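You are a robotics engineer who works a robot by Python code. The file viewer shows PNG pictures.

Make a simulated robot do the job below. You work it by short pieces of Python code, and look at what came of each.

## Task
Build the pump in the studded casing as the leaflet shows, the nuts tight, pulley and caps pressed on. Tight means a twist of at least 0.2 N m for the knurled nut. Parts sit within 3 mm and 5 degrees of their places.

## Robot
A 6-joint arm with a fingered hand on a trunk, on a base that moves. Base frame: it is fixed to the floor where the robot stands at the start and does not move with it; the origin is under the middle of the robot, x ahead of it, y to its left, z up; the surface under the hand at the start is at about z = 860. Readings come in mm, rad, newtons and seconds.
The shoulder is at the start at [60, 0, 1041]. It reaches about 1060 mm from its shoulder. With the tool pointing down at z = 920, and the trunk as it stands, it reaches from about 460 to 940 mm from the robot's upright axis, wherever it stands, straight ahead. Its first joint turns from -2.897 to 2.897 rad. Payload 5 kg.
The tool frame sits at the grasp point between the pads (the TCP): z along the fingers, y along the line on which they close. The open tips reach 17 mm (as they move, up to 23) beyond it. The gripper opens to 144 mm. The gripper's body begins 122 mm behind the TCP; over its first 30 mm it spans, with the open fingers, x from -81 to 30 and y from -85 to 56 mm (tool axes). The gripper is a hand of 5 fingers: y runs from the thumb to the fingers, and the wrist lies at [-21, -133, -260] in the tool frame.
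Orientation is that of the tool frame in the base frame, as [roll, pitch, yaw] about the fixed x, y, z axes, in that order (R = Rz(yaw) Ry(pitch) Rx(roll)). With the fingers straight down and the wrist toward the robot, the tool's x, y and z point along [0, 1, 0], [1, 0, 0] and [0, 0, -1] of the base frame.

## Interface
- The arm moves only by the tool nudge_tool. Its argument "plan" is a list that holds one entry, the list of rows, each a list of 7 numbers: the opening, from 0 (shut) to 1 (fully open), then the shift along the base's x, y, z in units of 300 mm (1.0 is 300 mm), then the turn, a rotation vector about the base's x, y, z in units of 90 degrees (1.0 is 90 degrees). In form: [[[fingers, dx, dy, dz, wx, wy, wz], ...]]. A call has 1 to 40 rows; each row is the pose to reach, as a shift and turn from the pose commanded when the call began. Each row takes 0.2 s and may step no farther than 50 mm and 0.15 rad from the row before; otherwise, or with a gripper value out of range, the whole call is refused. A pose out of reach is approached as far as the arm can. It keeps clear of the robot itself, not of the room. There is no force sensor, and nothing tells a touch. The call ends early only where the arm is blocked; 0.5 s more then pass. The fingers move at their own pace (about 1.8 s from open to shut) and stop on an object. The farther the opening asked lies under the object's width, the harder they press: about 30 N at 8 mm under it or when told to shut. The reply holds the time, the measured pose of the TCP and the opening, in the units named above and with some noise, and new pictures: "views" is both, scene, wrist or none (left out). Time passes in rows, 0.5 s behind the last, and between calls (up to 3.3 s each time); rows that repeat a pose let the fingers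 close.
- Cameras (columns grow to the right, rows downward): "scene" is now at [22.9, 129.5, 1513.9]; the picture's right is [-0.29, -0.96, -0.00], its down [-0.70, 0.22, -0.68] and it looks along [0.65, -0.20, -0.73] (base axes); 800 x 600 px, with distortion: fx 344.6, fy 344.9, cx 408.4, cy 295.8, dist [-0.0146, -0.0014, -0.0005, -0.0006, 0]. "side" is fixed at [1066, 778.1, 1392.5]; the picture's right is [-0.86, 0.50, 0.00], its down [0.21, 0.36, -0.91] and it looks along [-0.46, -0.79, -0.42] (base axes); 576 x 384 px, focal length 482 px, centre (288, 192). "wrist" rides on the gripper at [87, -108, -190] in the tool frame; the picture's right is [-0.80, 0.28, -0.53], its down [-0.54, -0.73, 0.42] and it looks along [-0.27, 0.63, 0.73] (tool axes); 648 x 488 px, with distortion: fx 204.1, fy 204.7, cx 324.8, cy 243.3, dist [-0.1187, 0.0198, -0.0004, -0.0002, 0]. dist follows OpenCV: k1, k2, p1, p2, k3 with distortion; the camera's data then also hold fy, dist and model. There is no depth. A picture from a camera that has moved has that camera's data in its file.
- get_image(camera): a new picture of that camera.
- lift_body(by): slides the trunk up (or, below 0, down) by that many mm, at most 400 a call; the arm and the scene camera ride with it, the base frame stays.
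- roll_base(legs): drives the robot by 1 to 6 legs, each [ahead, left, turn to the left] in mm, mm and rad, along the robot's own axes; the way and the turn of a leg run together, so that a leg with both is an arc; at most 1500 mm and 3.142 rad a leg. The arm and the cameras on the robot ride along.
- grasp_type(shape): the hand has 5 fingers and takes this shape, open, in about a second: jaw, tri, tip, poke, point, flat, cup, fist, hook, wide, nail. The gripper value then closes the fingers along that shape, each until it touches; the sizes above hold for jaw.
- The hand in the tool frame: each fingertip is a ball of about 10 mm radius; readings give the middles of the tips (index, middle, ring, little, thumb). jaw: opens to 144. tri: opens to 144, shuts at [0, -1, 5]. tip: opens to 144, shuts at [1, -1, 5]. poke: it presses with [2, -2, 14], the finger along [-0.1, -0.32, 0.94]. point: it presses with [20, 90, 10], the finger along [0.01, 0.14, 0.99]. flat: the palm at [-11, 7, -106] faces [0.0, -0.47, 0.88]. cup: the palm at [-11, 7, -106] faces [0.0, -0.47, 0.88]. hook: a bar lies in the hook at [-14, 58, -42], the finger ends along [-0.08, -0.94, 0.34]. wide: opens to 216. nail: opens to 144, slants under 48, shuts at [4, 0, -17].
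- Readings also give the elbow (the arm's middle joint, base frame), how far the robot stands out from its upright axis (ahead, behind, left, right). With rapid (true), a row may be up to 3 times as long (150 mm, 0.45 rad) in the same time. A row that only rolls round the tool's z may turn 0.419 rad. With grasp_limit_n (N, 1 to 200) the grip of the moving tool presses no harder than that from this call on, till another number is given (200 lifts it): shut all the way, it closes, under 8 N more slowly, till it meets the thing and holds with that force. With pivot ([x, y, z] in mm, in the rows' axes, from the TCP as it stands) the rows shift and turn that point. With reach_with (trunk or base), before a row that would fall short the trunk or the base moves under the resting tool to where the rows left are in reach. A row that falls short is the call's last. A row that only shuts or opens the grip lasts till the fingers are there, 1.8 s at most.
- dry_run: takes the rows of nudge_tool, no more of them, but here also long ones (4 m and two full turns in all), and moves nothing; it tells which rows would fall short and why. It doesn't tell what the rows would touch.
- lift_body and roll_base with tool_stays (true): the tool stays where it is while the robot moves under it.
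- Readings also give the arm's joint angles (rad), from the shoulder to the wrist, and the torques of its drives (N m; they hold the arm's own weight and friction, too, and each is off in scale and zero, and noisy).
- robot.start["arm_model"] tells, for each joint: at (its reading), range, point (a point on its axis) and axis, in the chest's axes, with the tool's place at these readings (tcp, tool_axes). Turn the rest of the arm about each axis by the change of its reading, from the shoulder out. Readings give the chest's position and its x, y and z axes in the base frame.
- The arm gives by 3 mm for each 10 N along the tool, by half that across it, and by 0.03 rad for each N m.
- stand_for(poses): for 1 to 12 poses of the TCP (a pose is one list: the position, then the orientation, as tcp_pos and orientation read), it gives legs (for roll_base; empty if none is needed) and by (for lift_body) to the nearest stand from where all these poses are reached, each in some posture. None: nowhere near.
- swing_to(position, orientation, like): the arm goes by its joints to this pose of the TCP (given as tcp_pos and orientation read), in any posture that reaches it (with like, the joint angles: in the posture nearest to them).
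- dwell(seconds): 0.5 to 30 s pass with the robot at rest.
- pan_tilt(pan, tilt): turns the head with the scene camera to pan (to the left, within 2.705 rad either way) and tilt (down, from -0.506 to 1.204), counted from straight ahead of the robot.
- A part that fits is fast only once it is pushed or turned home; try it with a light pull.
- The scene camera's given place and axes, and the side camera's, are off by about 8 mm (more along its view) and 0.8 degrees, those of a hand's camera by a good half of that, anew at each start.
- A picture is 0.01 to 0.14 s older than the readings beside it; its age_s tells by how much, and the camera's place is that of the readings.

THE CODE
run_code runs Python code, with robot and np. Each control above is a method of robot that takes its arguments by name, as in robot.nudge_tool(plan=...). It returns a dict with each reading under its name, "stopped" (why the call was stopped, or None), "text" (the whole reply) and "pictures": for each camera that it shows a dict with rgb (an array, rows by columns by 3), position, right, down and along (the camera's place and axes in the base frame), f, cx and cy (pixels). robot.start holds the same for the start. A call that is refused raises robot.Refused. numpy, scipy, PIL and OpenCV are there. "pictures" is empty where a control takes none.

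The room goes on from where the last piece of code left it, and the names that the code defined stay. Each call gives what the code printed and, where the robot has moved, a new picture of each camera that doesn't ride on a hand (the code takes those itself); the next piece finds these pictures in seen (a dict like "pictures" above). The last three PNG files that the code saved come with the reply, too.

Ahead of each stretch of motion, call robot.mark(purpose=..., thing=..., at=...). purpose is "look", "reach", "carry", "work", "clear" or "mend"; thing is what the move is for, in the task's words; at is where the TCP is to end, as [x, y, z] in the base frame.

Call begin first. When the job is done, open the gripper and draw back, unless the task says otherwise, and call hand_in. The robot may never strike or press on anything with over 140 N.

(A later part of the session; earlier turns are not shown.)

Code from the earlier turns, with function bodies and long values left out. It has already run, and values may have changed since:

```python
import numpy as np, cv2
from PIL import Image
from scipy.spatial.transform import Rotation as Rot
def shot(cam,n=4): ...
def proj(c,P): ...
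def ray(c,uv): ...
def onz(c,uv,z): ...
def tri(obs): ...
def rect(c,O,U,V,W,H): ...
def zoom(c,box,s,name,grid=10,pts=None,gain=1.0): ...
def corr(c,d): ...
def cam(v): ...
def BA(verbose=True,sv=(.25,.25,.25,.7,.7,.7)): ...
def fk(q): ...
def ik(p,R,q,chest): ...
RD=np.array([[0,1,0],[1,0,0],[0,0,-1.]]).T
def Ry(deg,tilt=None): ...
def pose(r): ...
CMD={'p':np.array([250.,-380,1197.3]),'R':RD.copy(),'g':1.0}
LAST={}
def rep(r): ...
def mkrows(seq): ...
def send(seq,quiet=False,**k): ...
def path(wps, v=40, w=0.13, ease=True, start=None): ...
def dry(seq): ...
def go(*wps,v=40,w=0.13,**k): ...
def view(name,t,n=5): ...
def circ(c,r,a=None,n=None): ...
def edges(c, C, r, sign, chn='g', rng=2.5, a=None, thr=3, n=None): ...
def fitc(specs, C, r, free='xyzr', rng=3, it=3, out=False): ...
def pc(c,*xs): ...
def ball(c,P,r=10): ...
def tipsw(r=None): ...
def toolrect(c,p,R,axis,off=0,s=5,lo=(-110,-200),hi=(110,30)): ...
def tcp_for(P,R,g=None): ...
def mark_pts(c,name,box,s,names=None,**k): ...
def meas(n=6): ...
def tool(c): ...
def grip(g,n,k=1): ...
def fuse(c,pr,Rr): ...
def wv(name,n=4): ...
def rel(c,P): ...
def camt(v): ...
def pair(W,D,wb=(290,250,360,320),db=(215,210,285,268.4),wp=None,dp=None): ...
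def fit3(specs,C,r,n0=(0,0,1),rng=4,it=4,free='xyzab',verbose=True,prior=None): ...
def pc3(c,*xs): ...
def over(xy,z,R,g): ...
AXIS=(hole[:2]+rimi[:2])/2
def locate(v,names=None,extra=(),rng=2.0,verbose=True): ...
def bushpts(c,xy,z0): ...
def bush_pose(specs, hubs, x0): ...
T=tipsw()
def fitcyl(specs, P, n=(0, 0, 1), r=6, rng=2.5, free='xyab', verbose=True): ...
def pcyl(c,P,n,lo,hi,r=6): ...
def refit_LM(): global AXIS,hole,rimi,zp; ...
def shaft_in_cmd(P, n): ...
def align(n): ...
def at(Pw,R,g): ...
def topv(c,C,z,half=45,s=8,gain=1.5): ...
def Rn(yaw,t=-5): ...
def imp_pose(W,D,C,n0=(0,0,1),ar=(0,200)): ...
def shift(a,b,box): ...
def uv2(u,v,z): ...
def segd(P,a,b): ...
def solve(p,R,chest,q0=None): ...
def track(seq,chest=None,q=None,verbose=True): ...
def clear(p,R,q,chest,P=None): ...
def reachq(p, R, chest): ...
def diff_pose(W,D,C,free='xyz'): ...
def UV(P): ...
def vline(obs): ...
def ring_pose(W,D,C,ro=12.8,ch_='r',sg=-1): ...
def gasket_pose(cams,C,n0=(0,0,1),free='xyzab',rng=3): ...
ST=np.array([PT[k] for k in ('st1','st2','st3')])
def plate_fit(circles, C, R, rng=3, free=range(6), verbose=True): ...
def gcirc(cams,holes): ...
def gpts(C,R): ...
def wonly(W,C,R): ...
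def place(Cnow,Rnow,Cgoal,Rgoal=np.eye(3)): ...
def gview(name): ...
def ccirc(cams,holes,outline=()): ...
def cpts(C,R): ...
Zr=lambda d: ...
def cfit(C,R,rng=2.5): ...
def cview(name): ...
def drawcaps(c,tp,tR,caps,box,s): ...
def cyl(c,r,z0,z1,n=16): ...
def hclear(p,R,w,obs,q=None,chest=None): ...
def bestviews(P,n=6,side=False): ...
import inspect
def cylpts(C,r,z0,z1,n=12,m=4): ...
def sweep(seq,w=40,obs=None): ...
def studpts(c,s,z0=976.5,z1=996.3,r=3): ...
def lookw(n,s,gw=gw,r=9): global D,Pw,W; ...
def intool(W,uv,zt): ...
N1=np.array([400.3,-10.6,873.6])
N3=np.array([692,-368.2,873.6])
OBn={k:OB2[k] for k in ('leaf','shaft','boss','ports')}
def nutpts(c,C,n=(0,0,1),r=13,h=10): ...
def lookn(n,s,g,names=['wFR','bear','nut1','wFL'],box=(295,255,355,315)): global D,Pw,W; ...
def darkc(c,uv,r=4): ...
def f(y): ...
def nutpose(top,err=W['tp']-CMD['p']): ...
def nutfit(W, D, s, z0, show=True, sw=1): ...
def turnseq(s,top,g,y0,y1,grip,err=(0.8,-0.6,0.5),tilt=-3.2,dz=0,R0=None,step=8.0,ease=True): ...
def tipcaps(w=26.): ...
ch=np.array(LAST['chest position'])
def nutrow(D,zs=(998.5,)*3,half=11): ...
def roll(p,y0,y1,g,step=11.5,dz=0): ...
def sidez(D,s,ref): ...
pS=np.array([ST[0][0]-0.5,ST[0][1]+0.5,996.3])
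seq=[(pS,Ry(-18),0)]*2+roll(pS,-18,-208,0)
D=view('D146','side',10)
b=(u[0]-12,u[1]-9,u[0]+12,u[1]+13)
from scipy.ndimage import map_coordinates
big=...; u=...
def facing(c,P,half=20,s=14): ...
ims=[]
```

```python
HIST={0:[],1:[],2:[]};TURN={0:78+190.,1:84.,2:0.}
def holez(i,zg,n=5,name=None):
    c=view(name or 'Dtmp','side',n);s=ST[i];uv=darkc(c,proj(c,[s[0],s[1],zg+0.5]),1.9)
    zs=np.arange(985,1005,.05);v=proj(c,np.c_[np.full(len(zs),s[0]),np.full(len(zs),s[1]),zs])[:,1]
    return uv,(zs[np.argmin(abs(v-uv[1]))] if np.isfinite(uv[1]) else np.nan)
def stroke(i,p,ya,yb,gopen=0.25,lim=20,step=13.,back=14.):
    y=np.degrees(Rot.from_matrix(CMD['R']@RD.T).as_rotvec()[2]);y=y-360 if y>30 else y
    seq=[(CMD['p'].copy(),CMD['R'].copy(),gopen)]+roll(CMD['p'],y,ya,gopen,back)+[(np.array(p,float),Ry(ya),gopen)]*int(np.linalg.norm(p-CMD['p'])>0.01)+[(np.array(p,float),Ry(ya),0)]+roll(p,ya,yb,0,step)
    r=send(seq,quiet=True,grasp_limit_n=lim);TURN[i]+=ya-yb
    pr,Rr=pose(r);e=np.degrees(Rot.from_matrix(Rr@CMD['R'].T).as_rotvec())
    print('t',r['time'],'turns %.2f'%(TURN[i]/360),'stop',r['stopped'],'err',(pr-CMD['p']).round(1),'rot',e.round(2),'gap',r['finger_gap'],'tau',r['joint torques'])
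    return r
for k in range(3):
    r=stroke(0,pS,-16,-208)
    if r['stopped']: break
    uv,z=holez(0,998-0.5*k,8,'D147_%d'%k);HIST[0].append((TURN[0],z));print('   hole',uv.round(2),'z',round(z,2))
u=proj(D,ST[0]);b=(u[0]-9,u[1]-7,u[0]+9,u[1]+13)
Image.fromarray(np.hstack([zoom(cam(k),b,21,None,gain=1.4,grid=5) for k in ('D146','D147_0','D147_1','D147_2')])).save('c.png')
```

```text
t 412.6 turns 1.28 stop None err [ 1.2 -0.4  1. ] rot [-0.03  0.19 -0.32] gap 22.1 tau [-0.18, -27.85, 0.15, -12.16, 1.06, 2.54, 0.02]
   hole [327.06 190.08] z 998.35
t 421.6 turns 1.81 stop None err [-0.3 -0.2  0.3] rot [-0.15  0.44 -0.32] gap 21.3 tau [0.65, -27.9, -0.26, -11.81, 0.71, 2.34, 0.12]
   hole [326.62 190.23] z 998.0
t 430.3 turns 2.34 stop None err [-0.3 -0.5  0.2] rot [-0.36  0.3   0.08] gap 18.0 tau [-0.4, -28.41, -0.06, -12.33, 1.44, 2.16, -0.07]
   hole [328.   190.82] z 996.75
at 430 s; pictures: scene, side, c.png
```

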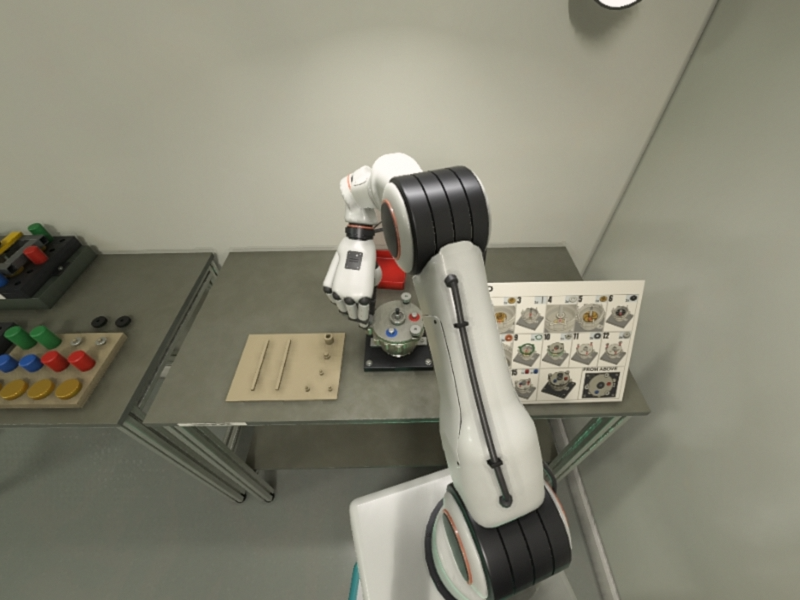

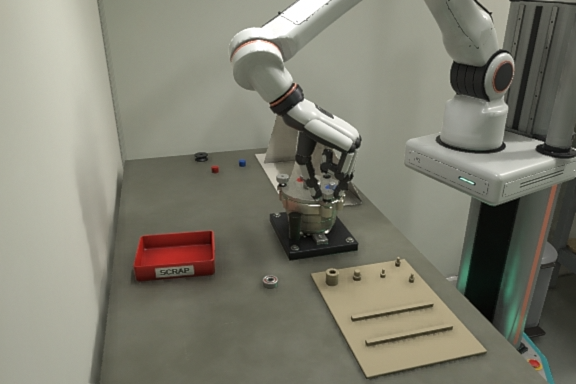

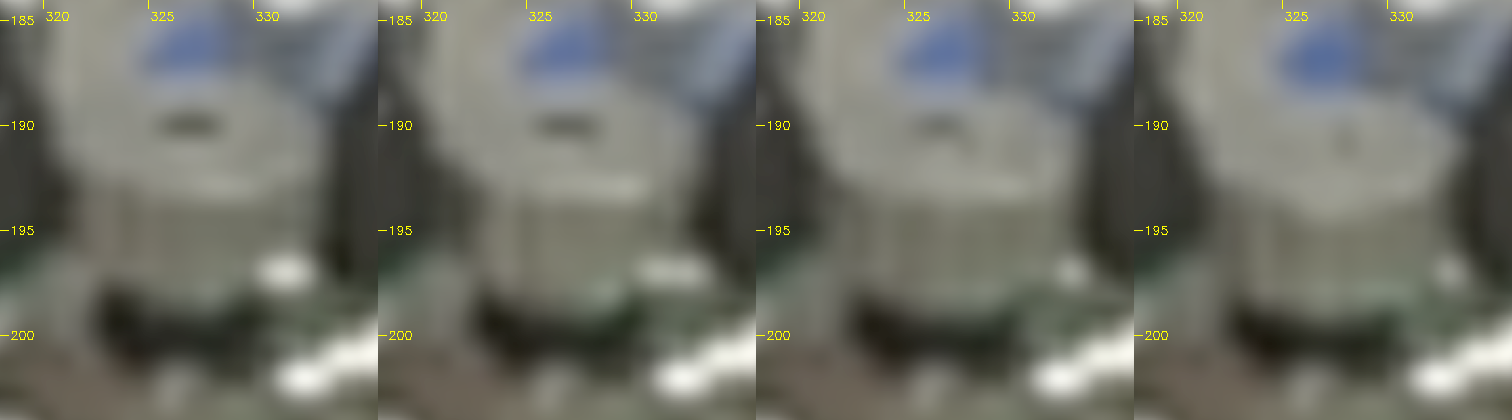

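```python
def edgez(c,i):
    # height of the knurl's near lower edge over the black washer, in the side picture
    s=ST[i];d=c['position']-s;d[2]=0;d/=np.linalg.norm(d);n=np.cross(d,[0,0,1])
    zs=np.arange(976,994,.1);g=c['rgb'].astype(float).mean(2);pr=0
    for t in (-3,-1.5,0,1.5,3):
        P=np.array([s[0],s[1],0])+d*np.sqrt(169-t*t)+n*t+np.c_[0*zs,0*zs,zs];u=proj(c,P);pr=pr+map_coordinates(g,[u[:,1],u[:,0]],order=3)/5
    k=np.argmin(pr);hi=pr[k:k+75].max();mid=(hi+pr[k])/2;j=k+np.argmax(pr[k:]>mid)
    return round(zs[j],1),round(pr[k]),round(hi)
for k in ('D144','D146','D147_0','D147_1','D147_2'): print(k,edgez(cam(k),0))
names=['D147_2']
for k in range(5):
    r=stroke(0,pS,-16,-208)
    if r['stopped']: break
    c=view('D148_%d'%k,'side',8);names.append('D148_%d'%k);print('   edge',edgez(c,0))
    e=np.degrees(Rot.from_matrix(pose(r)[1]@CMD['R'].T).as_rotvec())
    if e[2]>0.5 or abs(r['joint torques'][6])>0.25: break
u=proj(D,ST[0]);b=(u[0]-7,u[1]-7,u[0]+7,u[1]+13)
Image.fromarray(np.hstack([zoom(cam(k),b,18,None,gain=1.4,grid=5) for k in names])).save('c.png')
```

```text
D144 (np.float64(985.2), 25, 91)
D146 (np.float64(985.5), 19, 85)
D147_0 (np.float64(985.2), 19, 87)
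D147_1 (np.float64(984.9), 18, 84)
D147_2 (np.float64(984.7), 18, 91)
t 439.3 turns 2.88 stop None err [-0.1 -0.   1.1] rot [-0.21  0.34 -0.32] gap 22.0 tau [-2.42, -28.15, 0.11, -12.34, 1.96, 2.57, -0.14]
   edge (np.float64(984.0), 20, 86)
t 448.4 turns 3.41 stop None err [-1.1 -1.8  0.9] rot [-0.31  0.27  0.03] gap 21.8 tau [-0.23, -28.69, -0.12, -12.77, 1.59, 2.16, -0.07]
   edge (np.float64(983.7), 21, 84)
t 457.4 turns 3.94 stop None err [-1.2 -1.6  1. ] rot [-0.55  0.19  0.03] gap 18.6 tau [-0.44, -27.16, -0.27, -11.43, 1.15, 1.94, -0.03]
   edge (np.float64(982.9), 18, 86)
t 466.5 turns 4.48 stop None err [1.2 0.5 1.1] rot [-0.19 -0.    0.26] gap 21.6 tau [-0.13, -28.27, 0.0, -11.91, 1.36, 2.51, 0.15]
   edge (np.float64(983.1), 20, 84)
t 475.8 turns 5.01 stop None err [-2.9 -2.9  9. ] rot [-0.65  0.24 -0.09] gap 14.2 tau [-4.31, -20.07, -0.13, -8.66, 3.23, 0.43, -0.72]
   edge (np.float64(982.9), 18, 88)
at 476 s; pictures: scene, side, c.png
```

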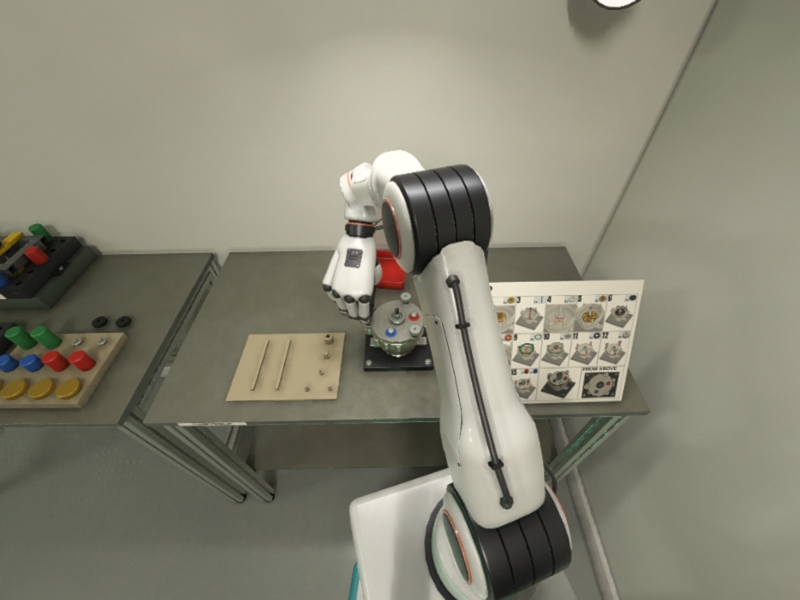

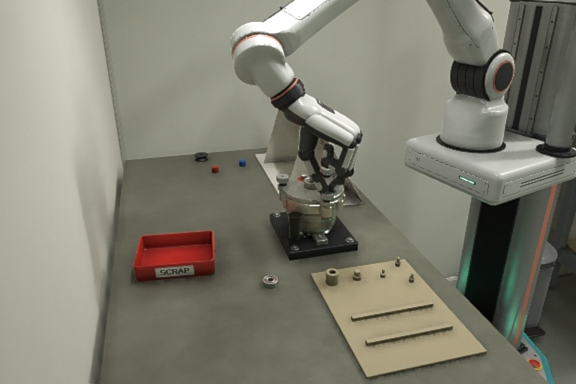

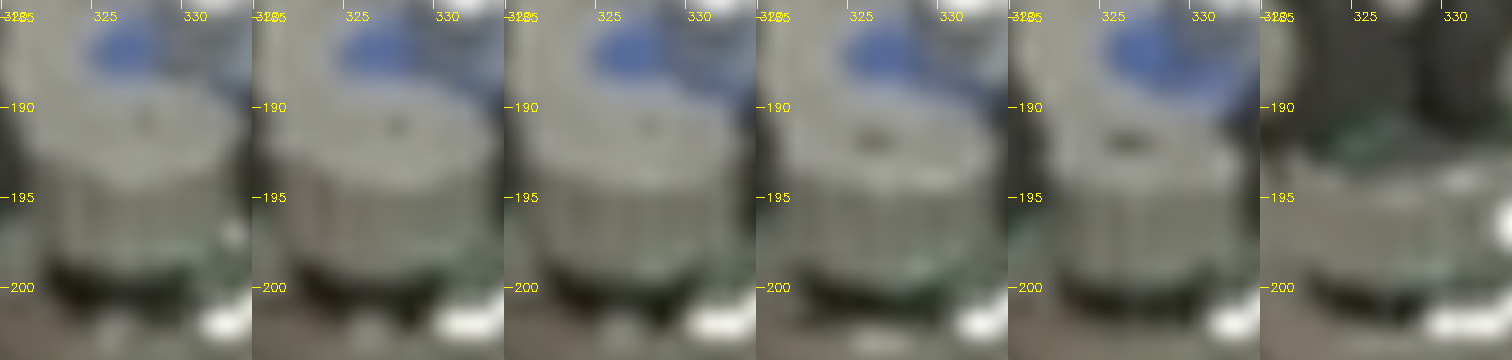

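```python
W=wv('W149');D=view('D149','side',8)
print(LAST['fingertips'],LAST['joint torques'])
u=proj(D,ST[0])
im=pair(W,D,(295,255,355,315),(u[0]-20,u[1]-17,u[0]+20,u[1]+17),wp=nutpts(W,[ST[0][0],ST[0][1],993.5])[::2],dp=nutpts(D,[ST[0][0],ST[0][1],993.5])[::3])
Image.fromarray(im).save('a.png');Image.fromarray(W['rgb']).resize((1296,976)).save('b.png')
print(robot.start['arm_model'])
```

```text
W149 tool [ 552.2    67.08 1004.93] err [-2.08 -2.86  8.63] rot [-0.56  0.23 -0.17] cam-reading [ 1.61  0.17 -0.75]
[[2.3, 8.5, 3.0], [-12.0, -3.5, -83.5], [-35.1, -5.7, -93.9], [-52.1, -8.0, -100.3], [-0.3, -9.6, 2.1]] [-4.31, -20.07, -0.13, -8.66, 3.23, 0.43, -0.72]
{'at': [1.42977, -0.11589, 0.0, 1.63276, 0.05166, 1.85267, -2.01271], 'range': [[-2.86234, 2.86234], [-1.46608, 2.05949], [0.0, 0.0], [0.03491, 2.56563], [-2.86234, 2.86234], [-2.86234, 2.86234], [-3.00197, 3.00197]], 'point': [[60.1, 0.4, -171.4], [60.1, 0.5, 0.2], [58.4, 12.7, 105.6], [59.9, 2.7, 356.1], [78.0, -125.0, 402.3], [117.2, -400.8, 417.5], [159.3, -400.9, 361.6]], 'axis': [[-0.0001, -0.0005, -1.0], [0.9901, 0.1405, -0.0002], [0.0, 0.0, 0.0], [0.9901, 0.1405, -0.0002], [0.1403, -0.9886, 0.0544], [0.926, -0.3706, 0.0717], [0.6017, -0.0006, -0.7987]], 'slides': [False, False, False, False, False, False, False], 'tcp': [250.5, -379.7, 157.3], 'tool_axes': [[0.0003, 1.0, -0.0005], [1.0, -0.0003, -0.0001], [-0.0001, -0.0005, -1.0]]}
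at 476 s; pictures: a.png, b.png
```

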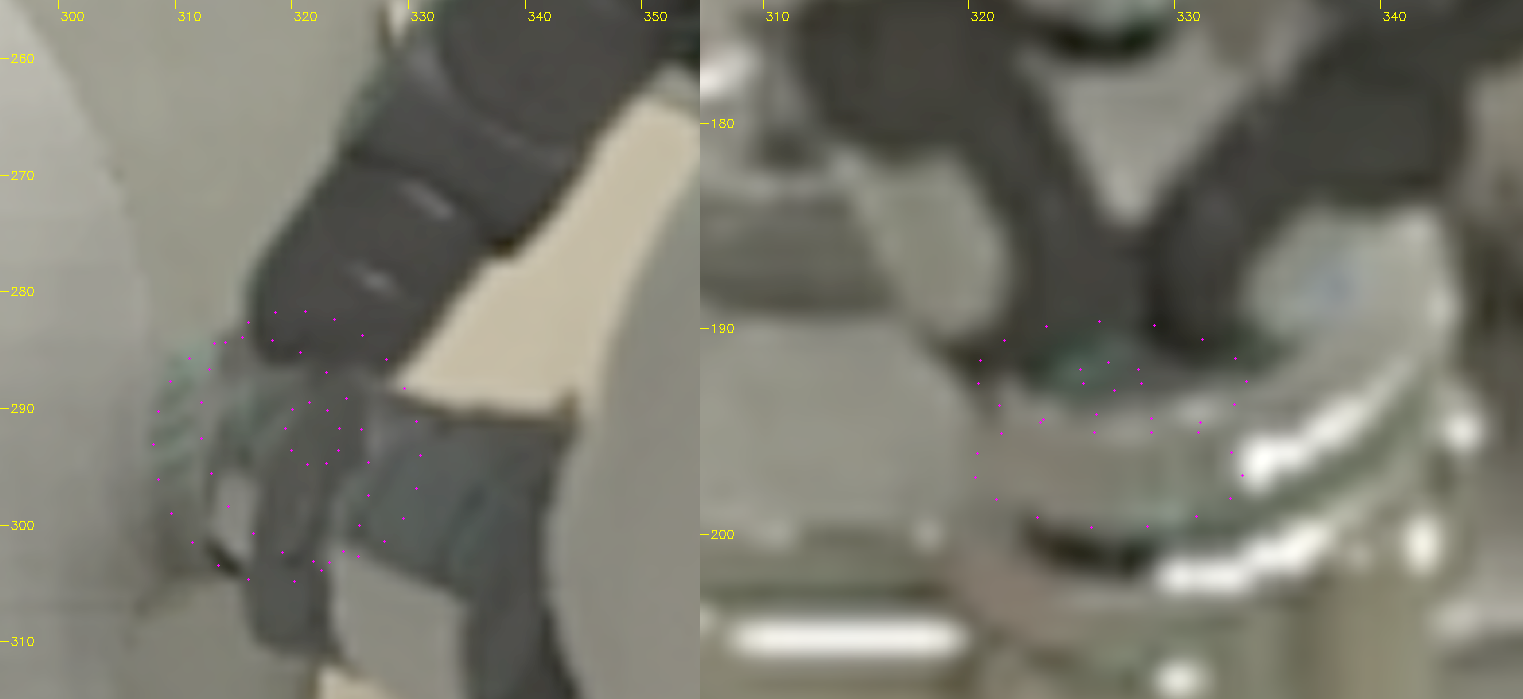

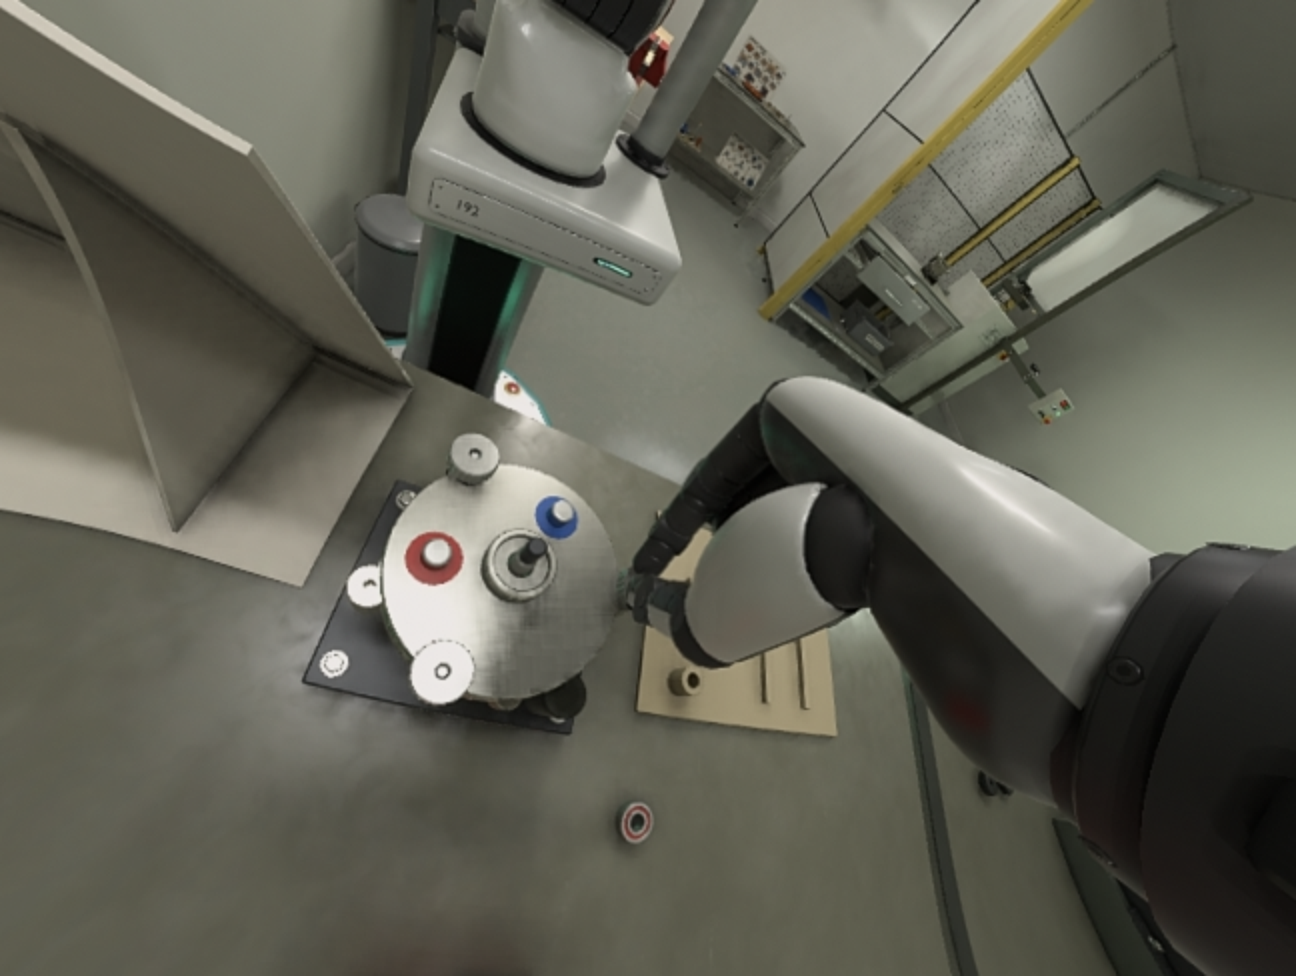

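```python
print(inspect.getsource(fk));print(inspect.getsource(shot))
rs=[robot.get_image(camera='side') for i in range(8)]
print(rs[0].keys())
T=np.array([r['joint torques'] for r in rs]);print(T.mean(0).round(2),T.std(0).round(2));print([r['time'] for r in rs])
print(np.array([r['tcp_pos'] for r in rs]).std(0),np.array([r['fingertips'][0] for r in rs]).std(0))
```

```text
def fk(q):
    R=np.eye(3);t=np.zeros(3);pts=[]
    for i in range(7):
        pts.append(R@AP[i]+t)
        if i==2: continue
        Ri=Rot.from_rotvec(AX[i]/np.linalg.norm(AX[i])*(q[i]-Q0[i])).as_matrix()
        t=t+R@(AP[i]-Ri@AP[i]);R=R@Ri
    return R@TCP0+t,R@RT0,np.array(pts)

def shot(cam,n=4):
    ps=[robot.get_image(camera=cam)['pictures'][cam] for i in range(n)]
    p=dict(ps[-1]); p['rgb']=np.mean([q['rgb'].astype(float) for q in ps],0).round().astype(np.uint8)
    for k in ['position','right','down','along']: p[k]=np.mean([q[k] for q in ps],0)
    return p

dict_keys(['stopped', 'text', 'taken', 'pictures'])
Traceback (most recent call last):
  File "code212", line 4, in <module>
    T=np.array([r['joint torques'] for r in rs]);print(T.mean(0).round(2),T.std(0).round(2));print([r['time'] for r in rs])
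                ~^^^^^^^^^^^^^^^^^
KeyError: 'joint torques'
at 476 s; pictures: none, as the robot has not moved
```

```python
def jac(q):
    p0,R0,_=fk(q);J=[]
    for i in (0,1,3,4,5,6):
        d=np.array(q,float);d[i]+=1e-4;p,R,_=fk(d);J.append(np.r_[(p-p0)/1e-4/1000,Rot.from_matrix(R@R0.T).as_rotvec()/1e-4])
    return np.array(J)   # rows: joints; tau = J @ wrench that the hand puts out
SG=np.array([.3,.4,.35,.15,.15,.06])
for yaw in (-20,-60,-100,-150,-190,-208):
    q,e=ik(pS,Ry(yaw),np.array([-0.2,0.4,0,1.8,-0.9,1.4,2.]),ch);J=jac(q)
    A=J/SG[:,None];C6=np.linalg.inv(A.T@A)
    A4=A[:,[0,1,2,5]];C4=np.linalg.inv(A4.T@A4)
    print(yaw,'sd full',np.sqrt(np.diag(C6)).round(2),'sd F+Mz',np.sqrt(np.diag(C4)).round(2),'tau per Nm',J[:,5].round(2))
def wrench(q,dtau,pri=0.08):
    J=jac(q);A=np.vstack([J/SG[:,None],np.eye(6)[3:5]/pri]);b=np.r_[np.array(dtau)[[0,1,3,4,5,6]]/SG,0,0]
    return np.linalg.lstsq(A,b,rcond=None)[0]
base=np.array([-0.35,-28.0,0,-12.2,1.2,2.3,0.02])
for t in ([-0.82,-27.87,-0.05,-12.54,1.02,2.25,-0.02],[-0.18,-27.85,0.15,-12.16,1.06,2.54,0.02],[0.65,-27.9,-0.26,-11.81,0.71,2.34,0.12],[-0.4,-28.41,-0.06,-12.33,1.44,2.16,-0.07],[-2.42,-28.15,0.11,-12.34,1.96,2.57,-0.14],[-0.23,-28.69,-0.12,-12.77,1.59,2.16,-0.07],[-0.44,-27.16,-0.27,-11.43,1.15,1.94,-0.03],[-0.13,-28.27,0.0,-11.91,1.36,2.51,0.15],LAST['joint torques']):
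    print(wrench(np.array(LAST['joint angles']),np.array(t)-base).round(2))
```

```text
-20 sd full [1.42 0.91 1.26 0.38 0.62 0.21] sd F+Mz [1.03 0.45 1.01 0.06] tau per Nm [-1.   -0.   -0.   -0.72 -0.91 -0.8 ]
-60 sd full [1.37 0.88 0.84 0.34 0.39 0.23] sd F+Mz [0.63 0.48 0.8  0.06] tau per Nm [-1.   -0.   -0.   -0.68 -0.92 -0.8 ]
-100 sd full [1.5  0.83 0.74 0.31 0.43 0.22] sd F+Mz [0.5  0.47 0.73 0.07] tau per Nm [-1.   -0.   -0.   -0.61 -0.89 -0.8 ]
-150 sd full [1.88 0.68 0.73 0.24 0.57 0.14] sd F+Mz [0.6  0.43 0.72 0.08] tau per Nm [-1.   -0.   -0.   -0.51 -0.81 -0.8 ]
-190 sd full [2.02 0.54 0.71 0.17 0.62 0.13] sd F+Mz [0.64 0.4  0.71 0.08] tau per Nm [-1.   -0.   -0.   -0.49 -0.63 -0.8 ]
-208 sd full [1.95 0.53 0.69 0.16 0.59 0.17] sd F+Mz [0.61 0.4  0.69 0.08] tau per Nm [-1.  -0.  -0.  -0.5 -0.5 -0.8]
[ 0.17  0.13  0.04 -0.05  0.01  0.11]
[-0.89 -0.43  0.54  0.01  0.01  0.05]
[-1.08 -1.89  0.33  0.02  0.   -0.01]
[ 0.8   0.47  0.1   0.03 -0.01  0.02]
[ 0.16  3.31 -0.   -0.06 -0.    0.12]
[ 1.52  0.62  0.55  0.05 -0.01 -0.04]
[ 0.07  0.09 -2.27 -0.   -0.01  0.02]
[-0.57  0.01  0.44  0.02 -0.01 -0.15]
[  3.74   8.9  -18.67   0.03  -0.03  -0.  ]
at 476 s; pictures: none, as the robot has not moved
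```

```python
ims=[]
for wn,dn in (('W145','D145'),('W146','D146'),('W146','D148_3')):
    w=camt(wn);c=cam(dn)
    o=w['tp']+w['tR']@np.array([1,50,-30.]);im=rect(c,o,w['tR']@np.array([0,-100.,0]),w['tR']@np.array([0,0,60.]),800,480)
    im=np.ascontiguousarray((255*(im/255.)**(1/1.5)).astype(np.uint8))
    for y in range(-40,41,10): X=int((50-y)*8);cv2.line(im,(X,0),(X,479),(255,255,0) if y==0 else (90,90,200),1);cv2.putText(im,str(y),(X+2,12),0,0.4,(255,255,0),1)
    for z in range(-20,31,5): Y=int((z+30)*8);cv2.line(im,(0,Y),(799,Y),(255,255,0) if z==0 else (90,90,200),1);cv2.putText(im,str(z),(2,Y-2),0,0.4,(255,255,0),1)
    ims.append(im)
w=cam('W146');tv=topv(w,AXIS,976.8,half=95,s=4.2,gain=0.8)[:798,:798].copy()
for r in (60,65,70):
    cv2.circle(tv,(399,399),int(r*4.2),(255,0,255),1)
Image.fromarray(np.vstack([np.hstack(ims[:2]),np.hstack([ims[2],ims[2]*0])])).save('a.png');Image.fromarray(tv).save('b.png')
```

```text
at 476 s; pictures: a.png, b.png
```

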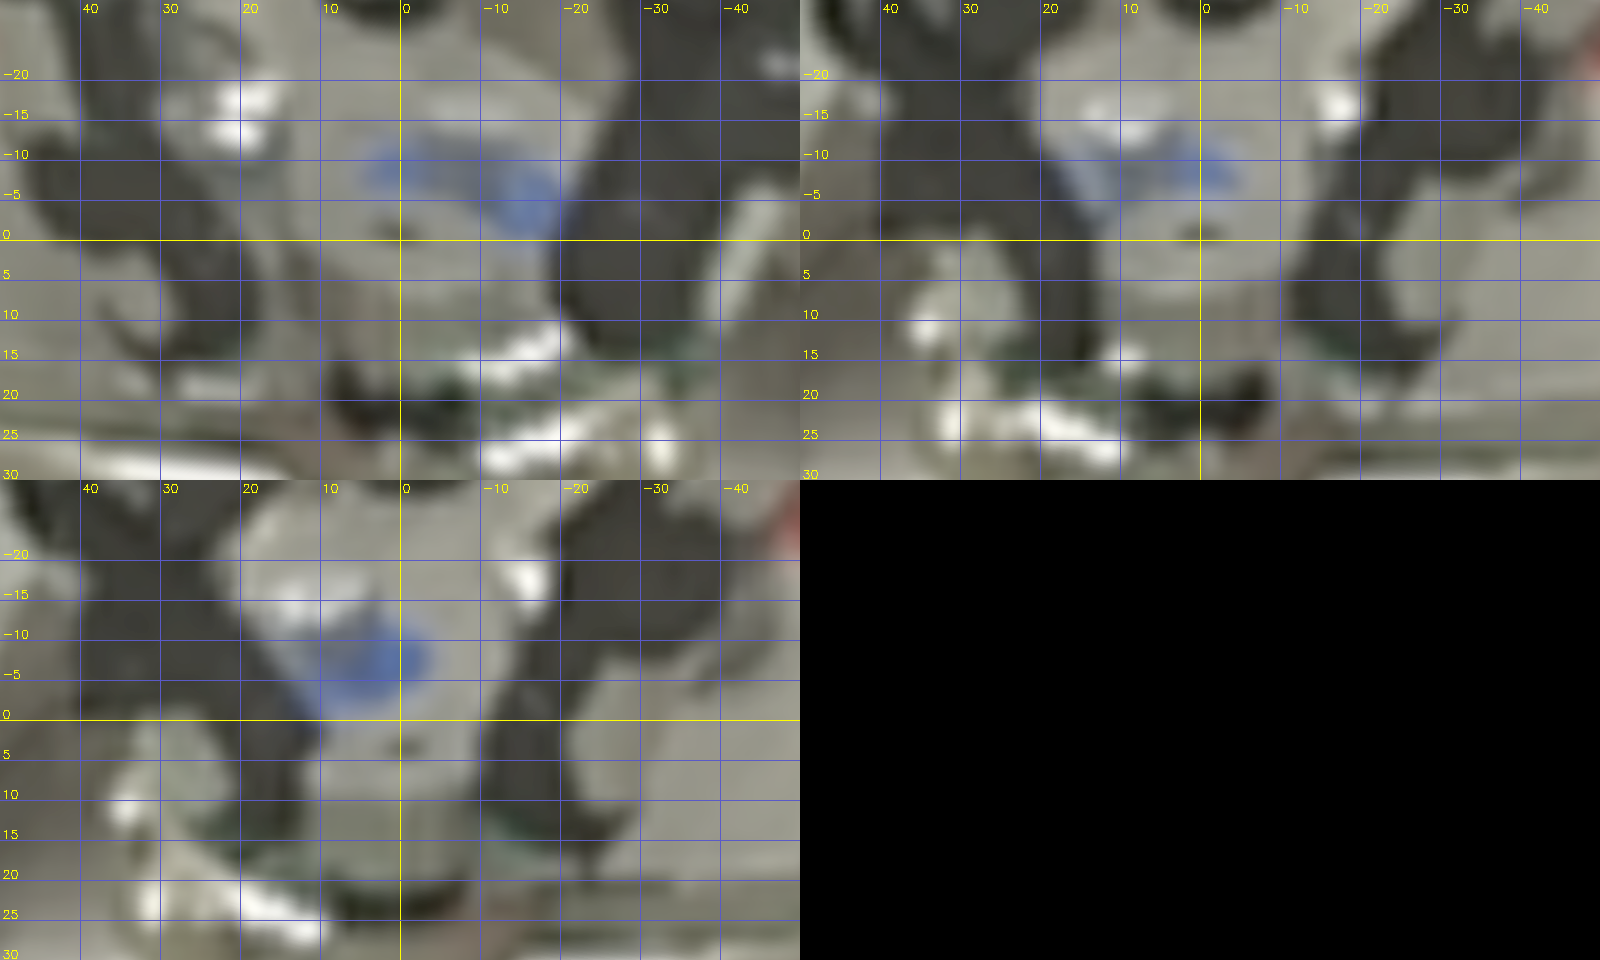

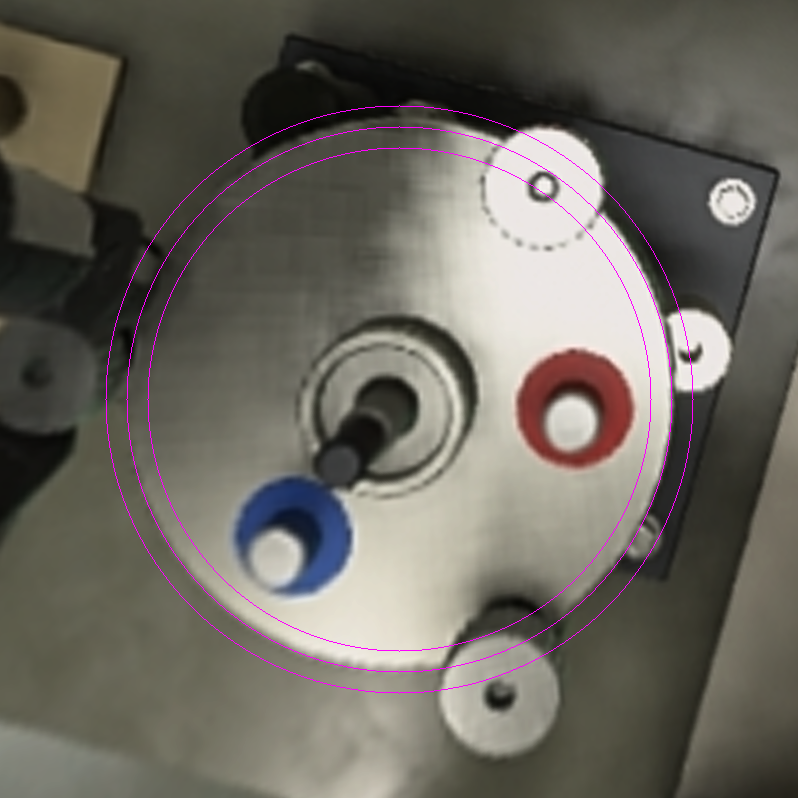

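```python
robot.mark(purpose='mend',thing='knurled nut',at=[float(pS[0]),float(pS[1]),993.])
R=CMD['R'].copy();pL=pS+[0,0,-3.6]
seq=[(pS+[0,0,8],R,0),(pS+[0,0,9],R,0.25),(pS+[0,0,6],Ry(-201),0.25),(pS+[0,0,2],Ry(-193),0.25),(pS+[0,0,-1.5],Ry(-185),0.25),(pL,Ry(-177),0.25),(pL,Ry(-172),0.25)]
r=send(seq);b0=np.array(r['joint torques']);W=wv('W150');D=view('D150','side',8)
robot.mark(purpose='work',thing='knurled nut',at=[float(x) for x in pL])
def tw(r,b):
    q=np.array(r['joint angles']);w=wrench(q,np.array(r['joint torques'])-b);print('   F',w[:3].round(1),'Mz %.2f'%w[5]);return w
r=send([(pL,Ry(-172),0),(pL,Ry(-176),0),(pL,Ry(-182),0)],grasp_limit_n=200);tw(r,b0);W=wv('W151')
Image.fromarray(np.hstack([zoom(cam(k),(300,268,345,313),15,None,gain=1.7) for k in ('W150','W151')])).save('a.png')
u=proj(D,ST[0]);Image.fromarray(zoom(D,(u[0]-20,u[1]-12,u[0]+20,u[1]+16),25,None,gain=1.4,pts=nutpts(D,[ST[0][0],ST[0][1],993.8])[::2])).save('b.png')
```

```text
STOPPED time: 476.5
tcp_pos: [553.9, 71.3, 1007.2]
orientation: [3.141, -0.007, -2.071]
finger_gap: 11.7
shape: tip
fingertips: [[2.2, 5.2, 2.0], [-12.0, -3.5, -83.5], [-35.1, -5.7, -93.9], [-52.1, -8.0, -100.3], [0.6, -9.5, 1.7]]
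joint angles: [-0.044, 0.639, 0.0, 1.433, -0.358, 2.014, 2.948]
joint torques: [-1.26, -25.07, -0.03, -10.59, 1.64, 2.31, -0.08]
elbow: [302.1, 11.5, 1433.6]
joints allow a turn about the tool's z of: [0.0, -3.491]
trunk travel left (down, up): [-581.0, 9.0]
robot x, y, heading: [-1.3, 2.7, -0.0]
stands out: [749.0, 319.0, 319.0, 319.0]
chest position: [1.4, 0.2, 1171.7]
chest axes: [[1.0, 0.0001, -0.0013], [-0.0001, 1.0, -0.0004], [0.0013, 0.0004, 1.0]]
head pan, tilt: [-0.298, 0.819]
stopped in row 1: the arm was blocked; the commanded pose is now the measured one
t 476.5 stop stopped in row 1: the arm was blocked; the commanded pose is now the measured one tcp [ 553.9   71.3 1007.2] err [-0.38  1.36 14.5 ] rot err(deg) [ -0.4    0.11 -36.66] gap 11.7
  tips [[2.2, 5.2, 2.0], [-12.0, -3.5, -83.5], [-35.1, -5.7, -93.9], [-52.1, -8.0, -100.3], [0.6, -9.5, 1.7]]
  q [-0.044, 0.639, 0.0, 1.433, -0.358, 2.014, 2.948] tau [-1.26, -25.07, -0.03, -10.59, 1.64, 2.31, -0.08] chest [1.4, 0.2, 1171.7]
W150 tool [ 554.04   70.68 1007.81] err [-0.24  0.74 15.11] rot [ -0.43   0.2  -36.59] cam-reading [ 0.28 -1.24  1.23]
t 477.3 stop None tcp [ 552.3   69.6 1007.2] err [-1.98 -0.34 14.5 ] rot err(deg) [ -0.27   0.67 -31.42] gap 9.2
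  tips [[2.2, 5.2, 2.0], [-12.0, -3.5, -83.5], [-35.1, -5.7, -93.9], [-52.1, -8.0, -100.3], [-2.2, -8.9, 1.9]]
  q [-0.023, 0.632, 0.0, 1.45, -0.304, 1.984, 3.012] tau [-0.82, -26.41, 0.01, -11.53, 1.9, 2.16, -0.12] chest [1.0, -0.2, 1171.9]
   F [ 1.8 -0.1  1.7] Mz -0.06
W151 tool [ 553.39   69.38 1007.2 ] err [-0.89 -0.56 14.5 ] rot [ -0.2    0.65 -31.43] cam-reading [ 2.18 -0.44 -0.  ]
at 477 s; pictures: scene, side, a.png, b.png
```

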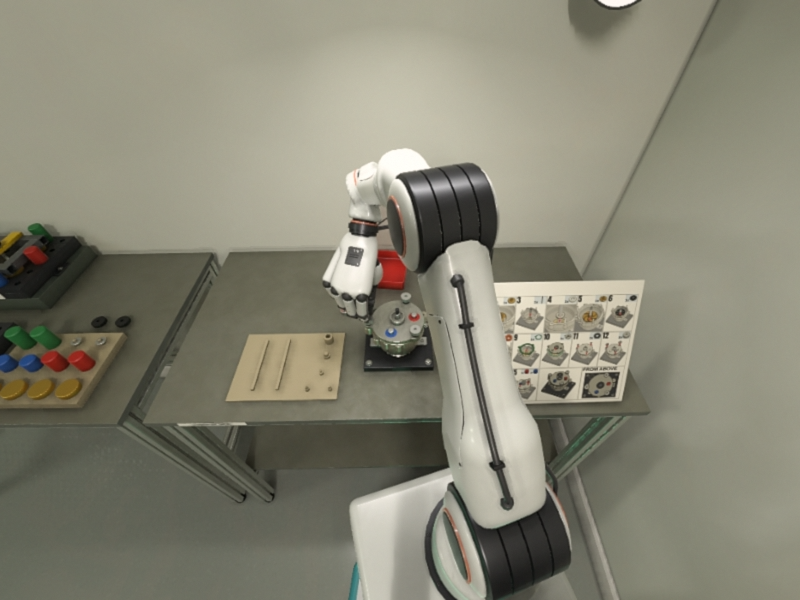

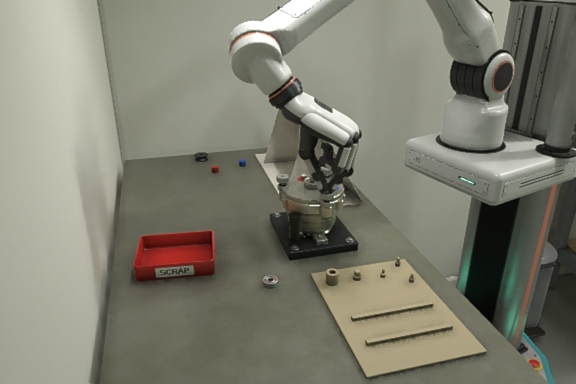

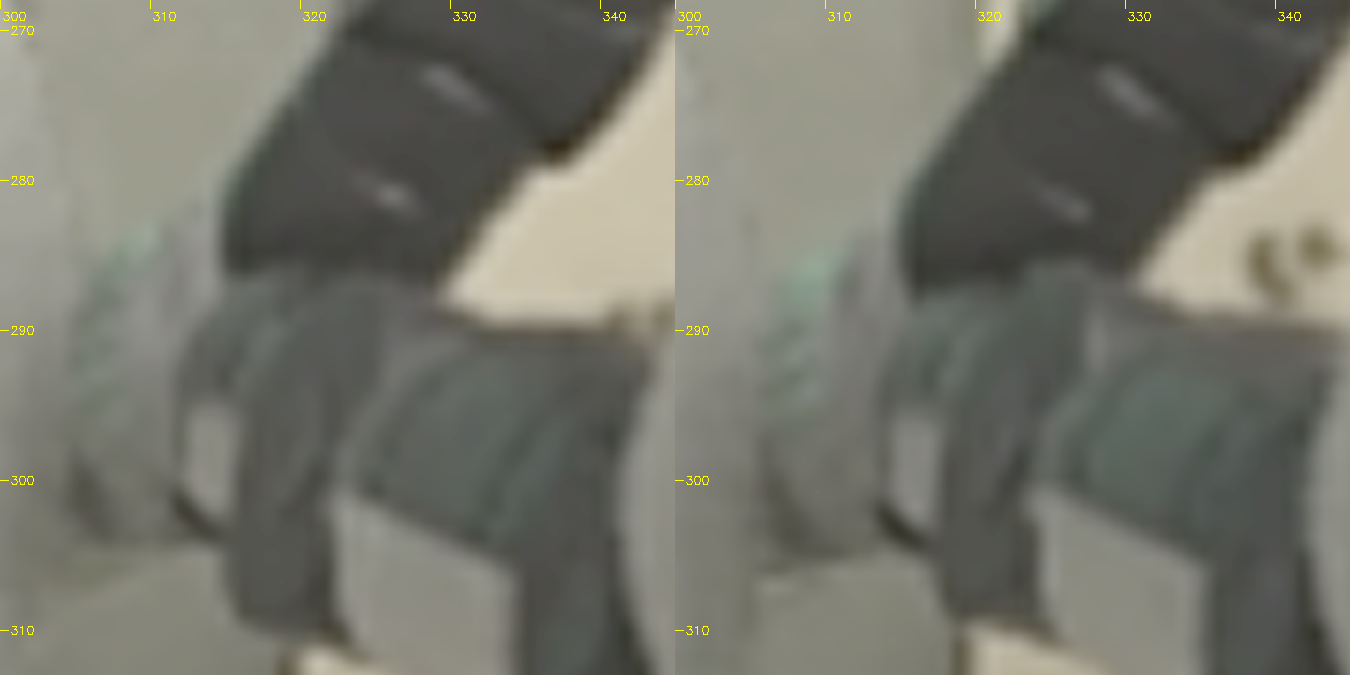

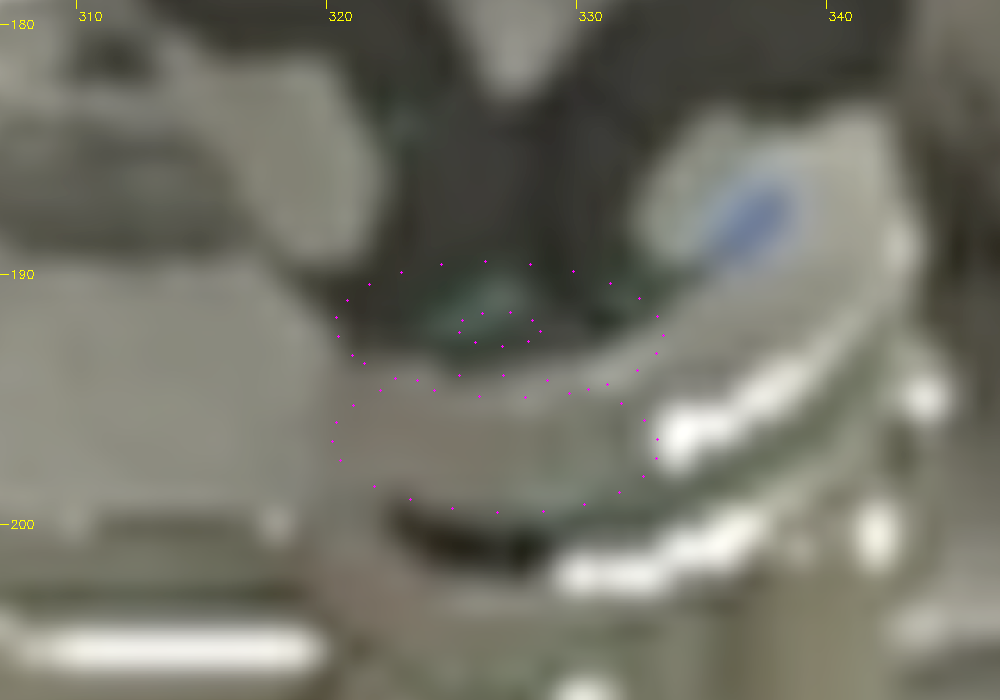

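```python
print(LAST['text'])
print(robot.dry_run(plan=[[[0,0,0,0,0,0,0]]])['text'])
pr,Rr=pose(LAST);print([(pr+Rr@np.array(t)).round(1) for t in LAST['fingertips']])
print(np.degrees(Rot.from_matrix(Rr@RD.T).as_rotvec()))
```

```text
time: 477.3
tcp_pos: [552.3, 69.6, 1007.2]
orientation: [3.132, -0.008, -2.154]
finger_gap: 9.2
shape: tip
fingertips: [[2.2, 5.2, 2.0], [-12.0, -3.5, -83.5], [-35.1, -5.7, -93.9], [-52.1, -8.0, -100.3], [-2.2, -8.9, 1.9]]
joint angles: [-0.023, 0.632, 0.0, 1.45, -0.304, 1.984, 3.012]
joint torques: [-0.82, -26.41, 0.01, -11.53, 1.9, 2.16, -0.12]
elbow: [302.3, 3.4, 1433.8]
out of reach, approached as far as the arm can: row 3 (row 3: joint 6 at its end (1 is at the shoulder); short by 2.0 mm and 0.087 rad)
joints allow a turn about the tool's z of: [0.0, -3.491]
trunk travel left (down, up): [-581.0, 9.0]
robot x, y, heading: [-1.6, 2.5, -0.0]
stands out: [747.0, 319.0, 319.0, 319.0]
chest position: [1.0, -0.2, 1171.9]
chest axes: [[1.0, 0.0, -0.0011], [0.0, 1.0, -0.0003], [0.0011, 0.0003, 1.0]]
head pan, tilt: [-0.298, 0.819]
every row is in reach
fingertips at the last pose, as now bent (base frame): [[548.0, 70.0, 1004.0], [564.0, 78.0, 1089.0], [579.0, 95.0, 1099.0], [590.0, 108.0, 1106.0], [563.0, 66.0, 1004.0]]
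[array([ 546.7,   70.6, 1005.3]), array([ 562.9,   77.8, 1090.6]), array([ 577.6,   95.9, 1100.8]), array([ 588.9,  108.8, 1107. ]), array([ 560.9,   66.5, 1005.2])]
[  0.88   0.38 146.58]
at 477 s; pictures: scene, side
```

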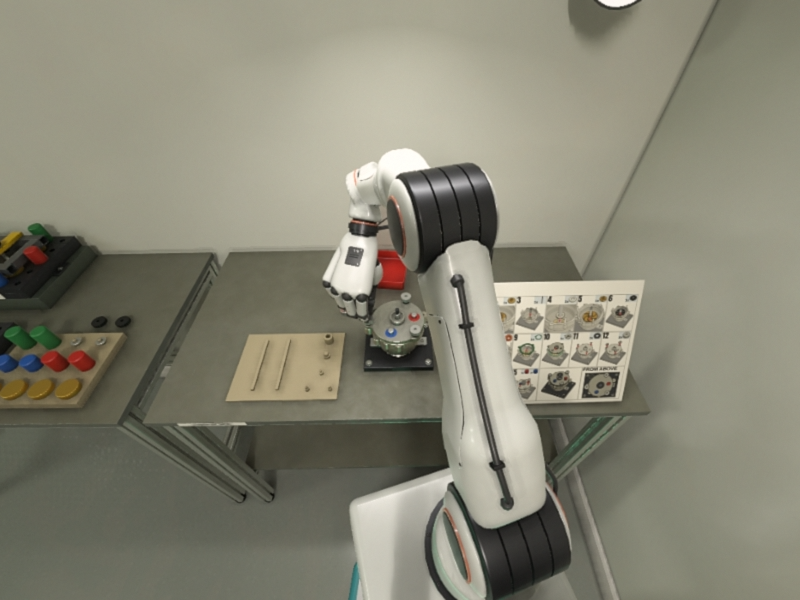

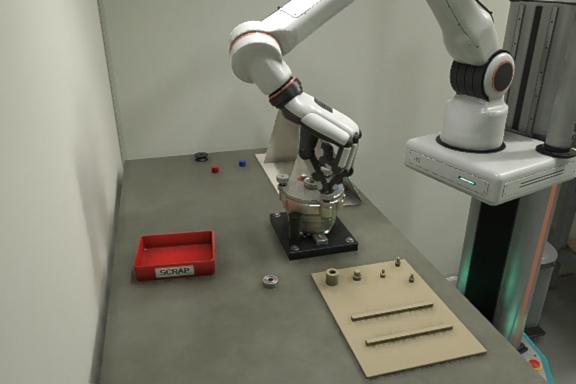

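```python
import re,ast
def drytips(row):
    t=robot.dry_run(plan=[[[float(a) for a in row]]])['text'];return np.array(ast.literal_eval(t.split('(base frame): ')[1].split('\n')[0])),t
def resync():
    acc=[]
    for k in range(10):
        d=np.array([k*0.1,((3*k)%10)*0.1,((7*k)%10)*0.1+3]);T,t=drytips([CMD['g']]+list(d/300)+[0,0,0]);acc.append(T-d)
    T=np.mean(acc,0);L=np.array(LAST['fingertips'])
    Rk,_=Rot.align_vectors(T-T.mean(0),L-L.mean(0));R=Rk.as_matrix();p=T.mean(0)-R@L.mean(0)
    print('commanded',p,np.degrees(Rot.from_matrix(R@RD.T).as_rotvec()),'residual',np.abs(T-p-L@R.T).max().round(2))
    return p,R
CMD['g']=0
pc,Rcm=resync();print(Rcm[:,2],Rr[:,2])
_send=send
def send(seq,quiet=False,**k):
    r=_send(seq,quiet,**k)
    if r['stopped'] or 'out of reach' in r['text']:
        pr,Rr=pose(r);CMD.update(p=pr.copy(),R=Rr.copy());print(r['text']);raise RuntimeError('stopped or short: CMD set to the measured pose')
    return r
```

```text
commanded [ 553.79   69.08 1005.87] [  0.24   0.29 146.04] residual 0.45
[-0. -0. -1.] [-0.01 -0.   -1.  ]
at 477 s; pictures: scene, side
```

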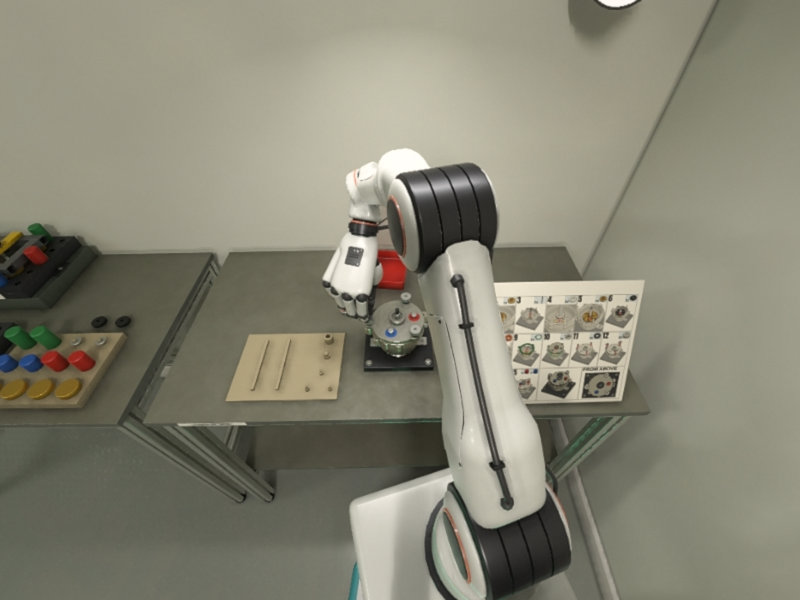

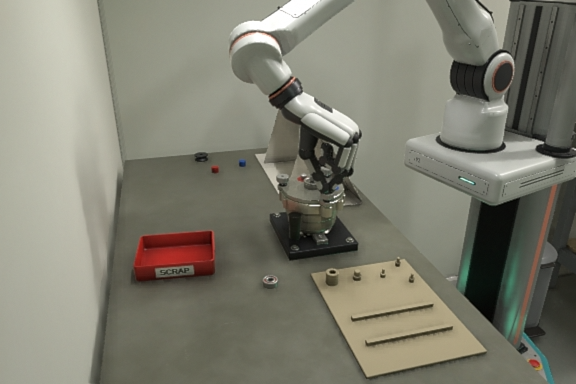

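```python
CMD.update(p=pc.copy(),R=Rcm.copy(),g=0)
robot.mark(purpose='mend',thing='knurled nut',at=[float(x) for x in pL])
seq=[(pc+[0,0,3],Rcm,0.12),(pc+[0,0,3],Rcm,0.25),(pS+[0,0,10],Ry(-208),0.25),(pS+[0,0,6],Ry(-201),0.25),(pS+[0,0,2],Ry(-193),0.25),(pS+[0,0,-1.5],Ry(-185),0.25),(pL,Ry(-177),0.25),(pL,Ry(-172),0.25)]
r=send(seq,grasp_limit_n=200);b0=np.array(r['joint torques']);W=wv('W150');D=view('D150','side',8)
print(rel(W,[ST[0][0],ST[0][1],993.8]),edgez(D,0))
u=proj(D,ST[0])
im=pair(W,D,(300,262,350,312),(u[0]-20,u[1]-14,u[0]+20,u[1]+18),wp=nutpts(W,[ST[0][0],ST[0][1],993.8])[::2],dp=nutpts(D,[ST[0][0],ST[0][1],993.8])[::3])
Image.fromarray(im).save('a.png')
```

```text
t 479.6 stop None tcp [552.8  70.5 992.5] err [-1.48  0.56 -0.2 ] rot err(deg) [0.42 0.67 0.41] gap 35.8
  tips [[0.1, 27.2, 6.1], [-11.6, -4.6, -66.8], [-34.5, -9.8, -78.3], [-51.3, -11.7, -88.5], [-0.6, -29.9, 4.7]]
  q [-0.173, 0.691, 0.0, 1.389, -0.709, 2.122, 2.428] tau [-0.38, -27.82, -0.22, -12.32, 0.15, 1.79, 0.0] chest [1.3, 0.5, 1171.9]
W150 tool [552.54  69.78 992.99] err [-1.74 -0.17  0.29] rot [0.35 0.7  0.47] cam-reading [-0.52 -1.45  0.98]
[ 0.65 -2.16 -0.84] (np.float64(982.8), 15, 76)
at 480 s; pictures: scene, side, a.png
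```

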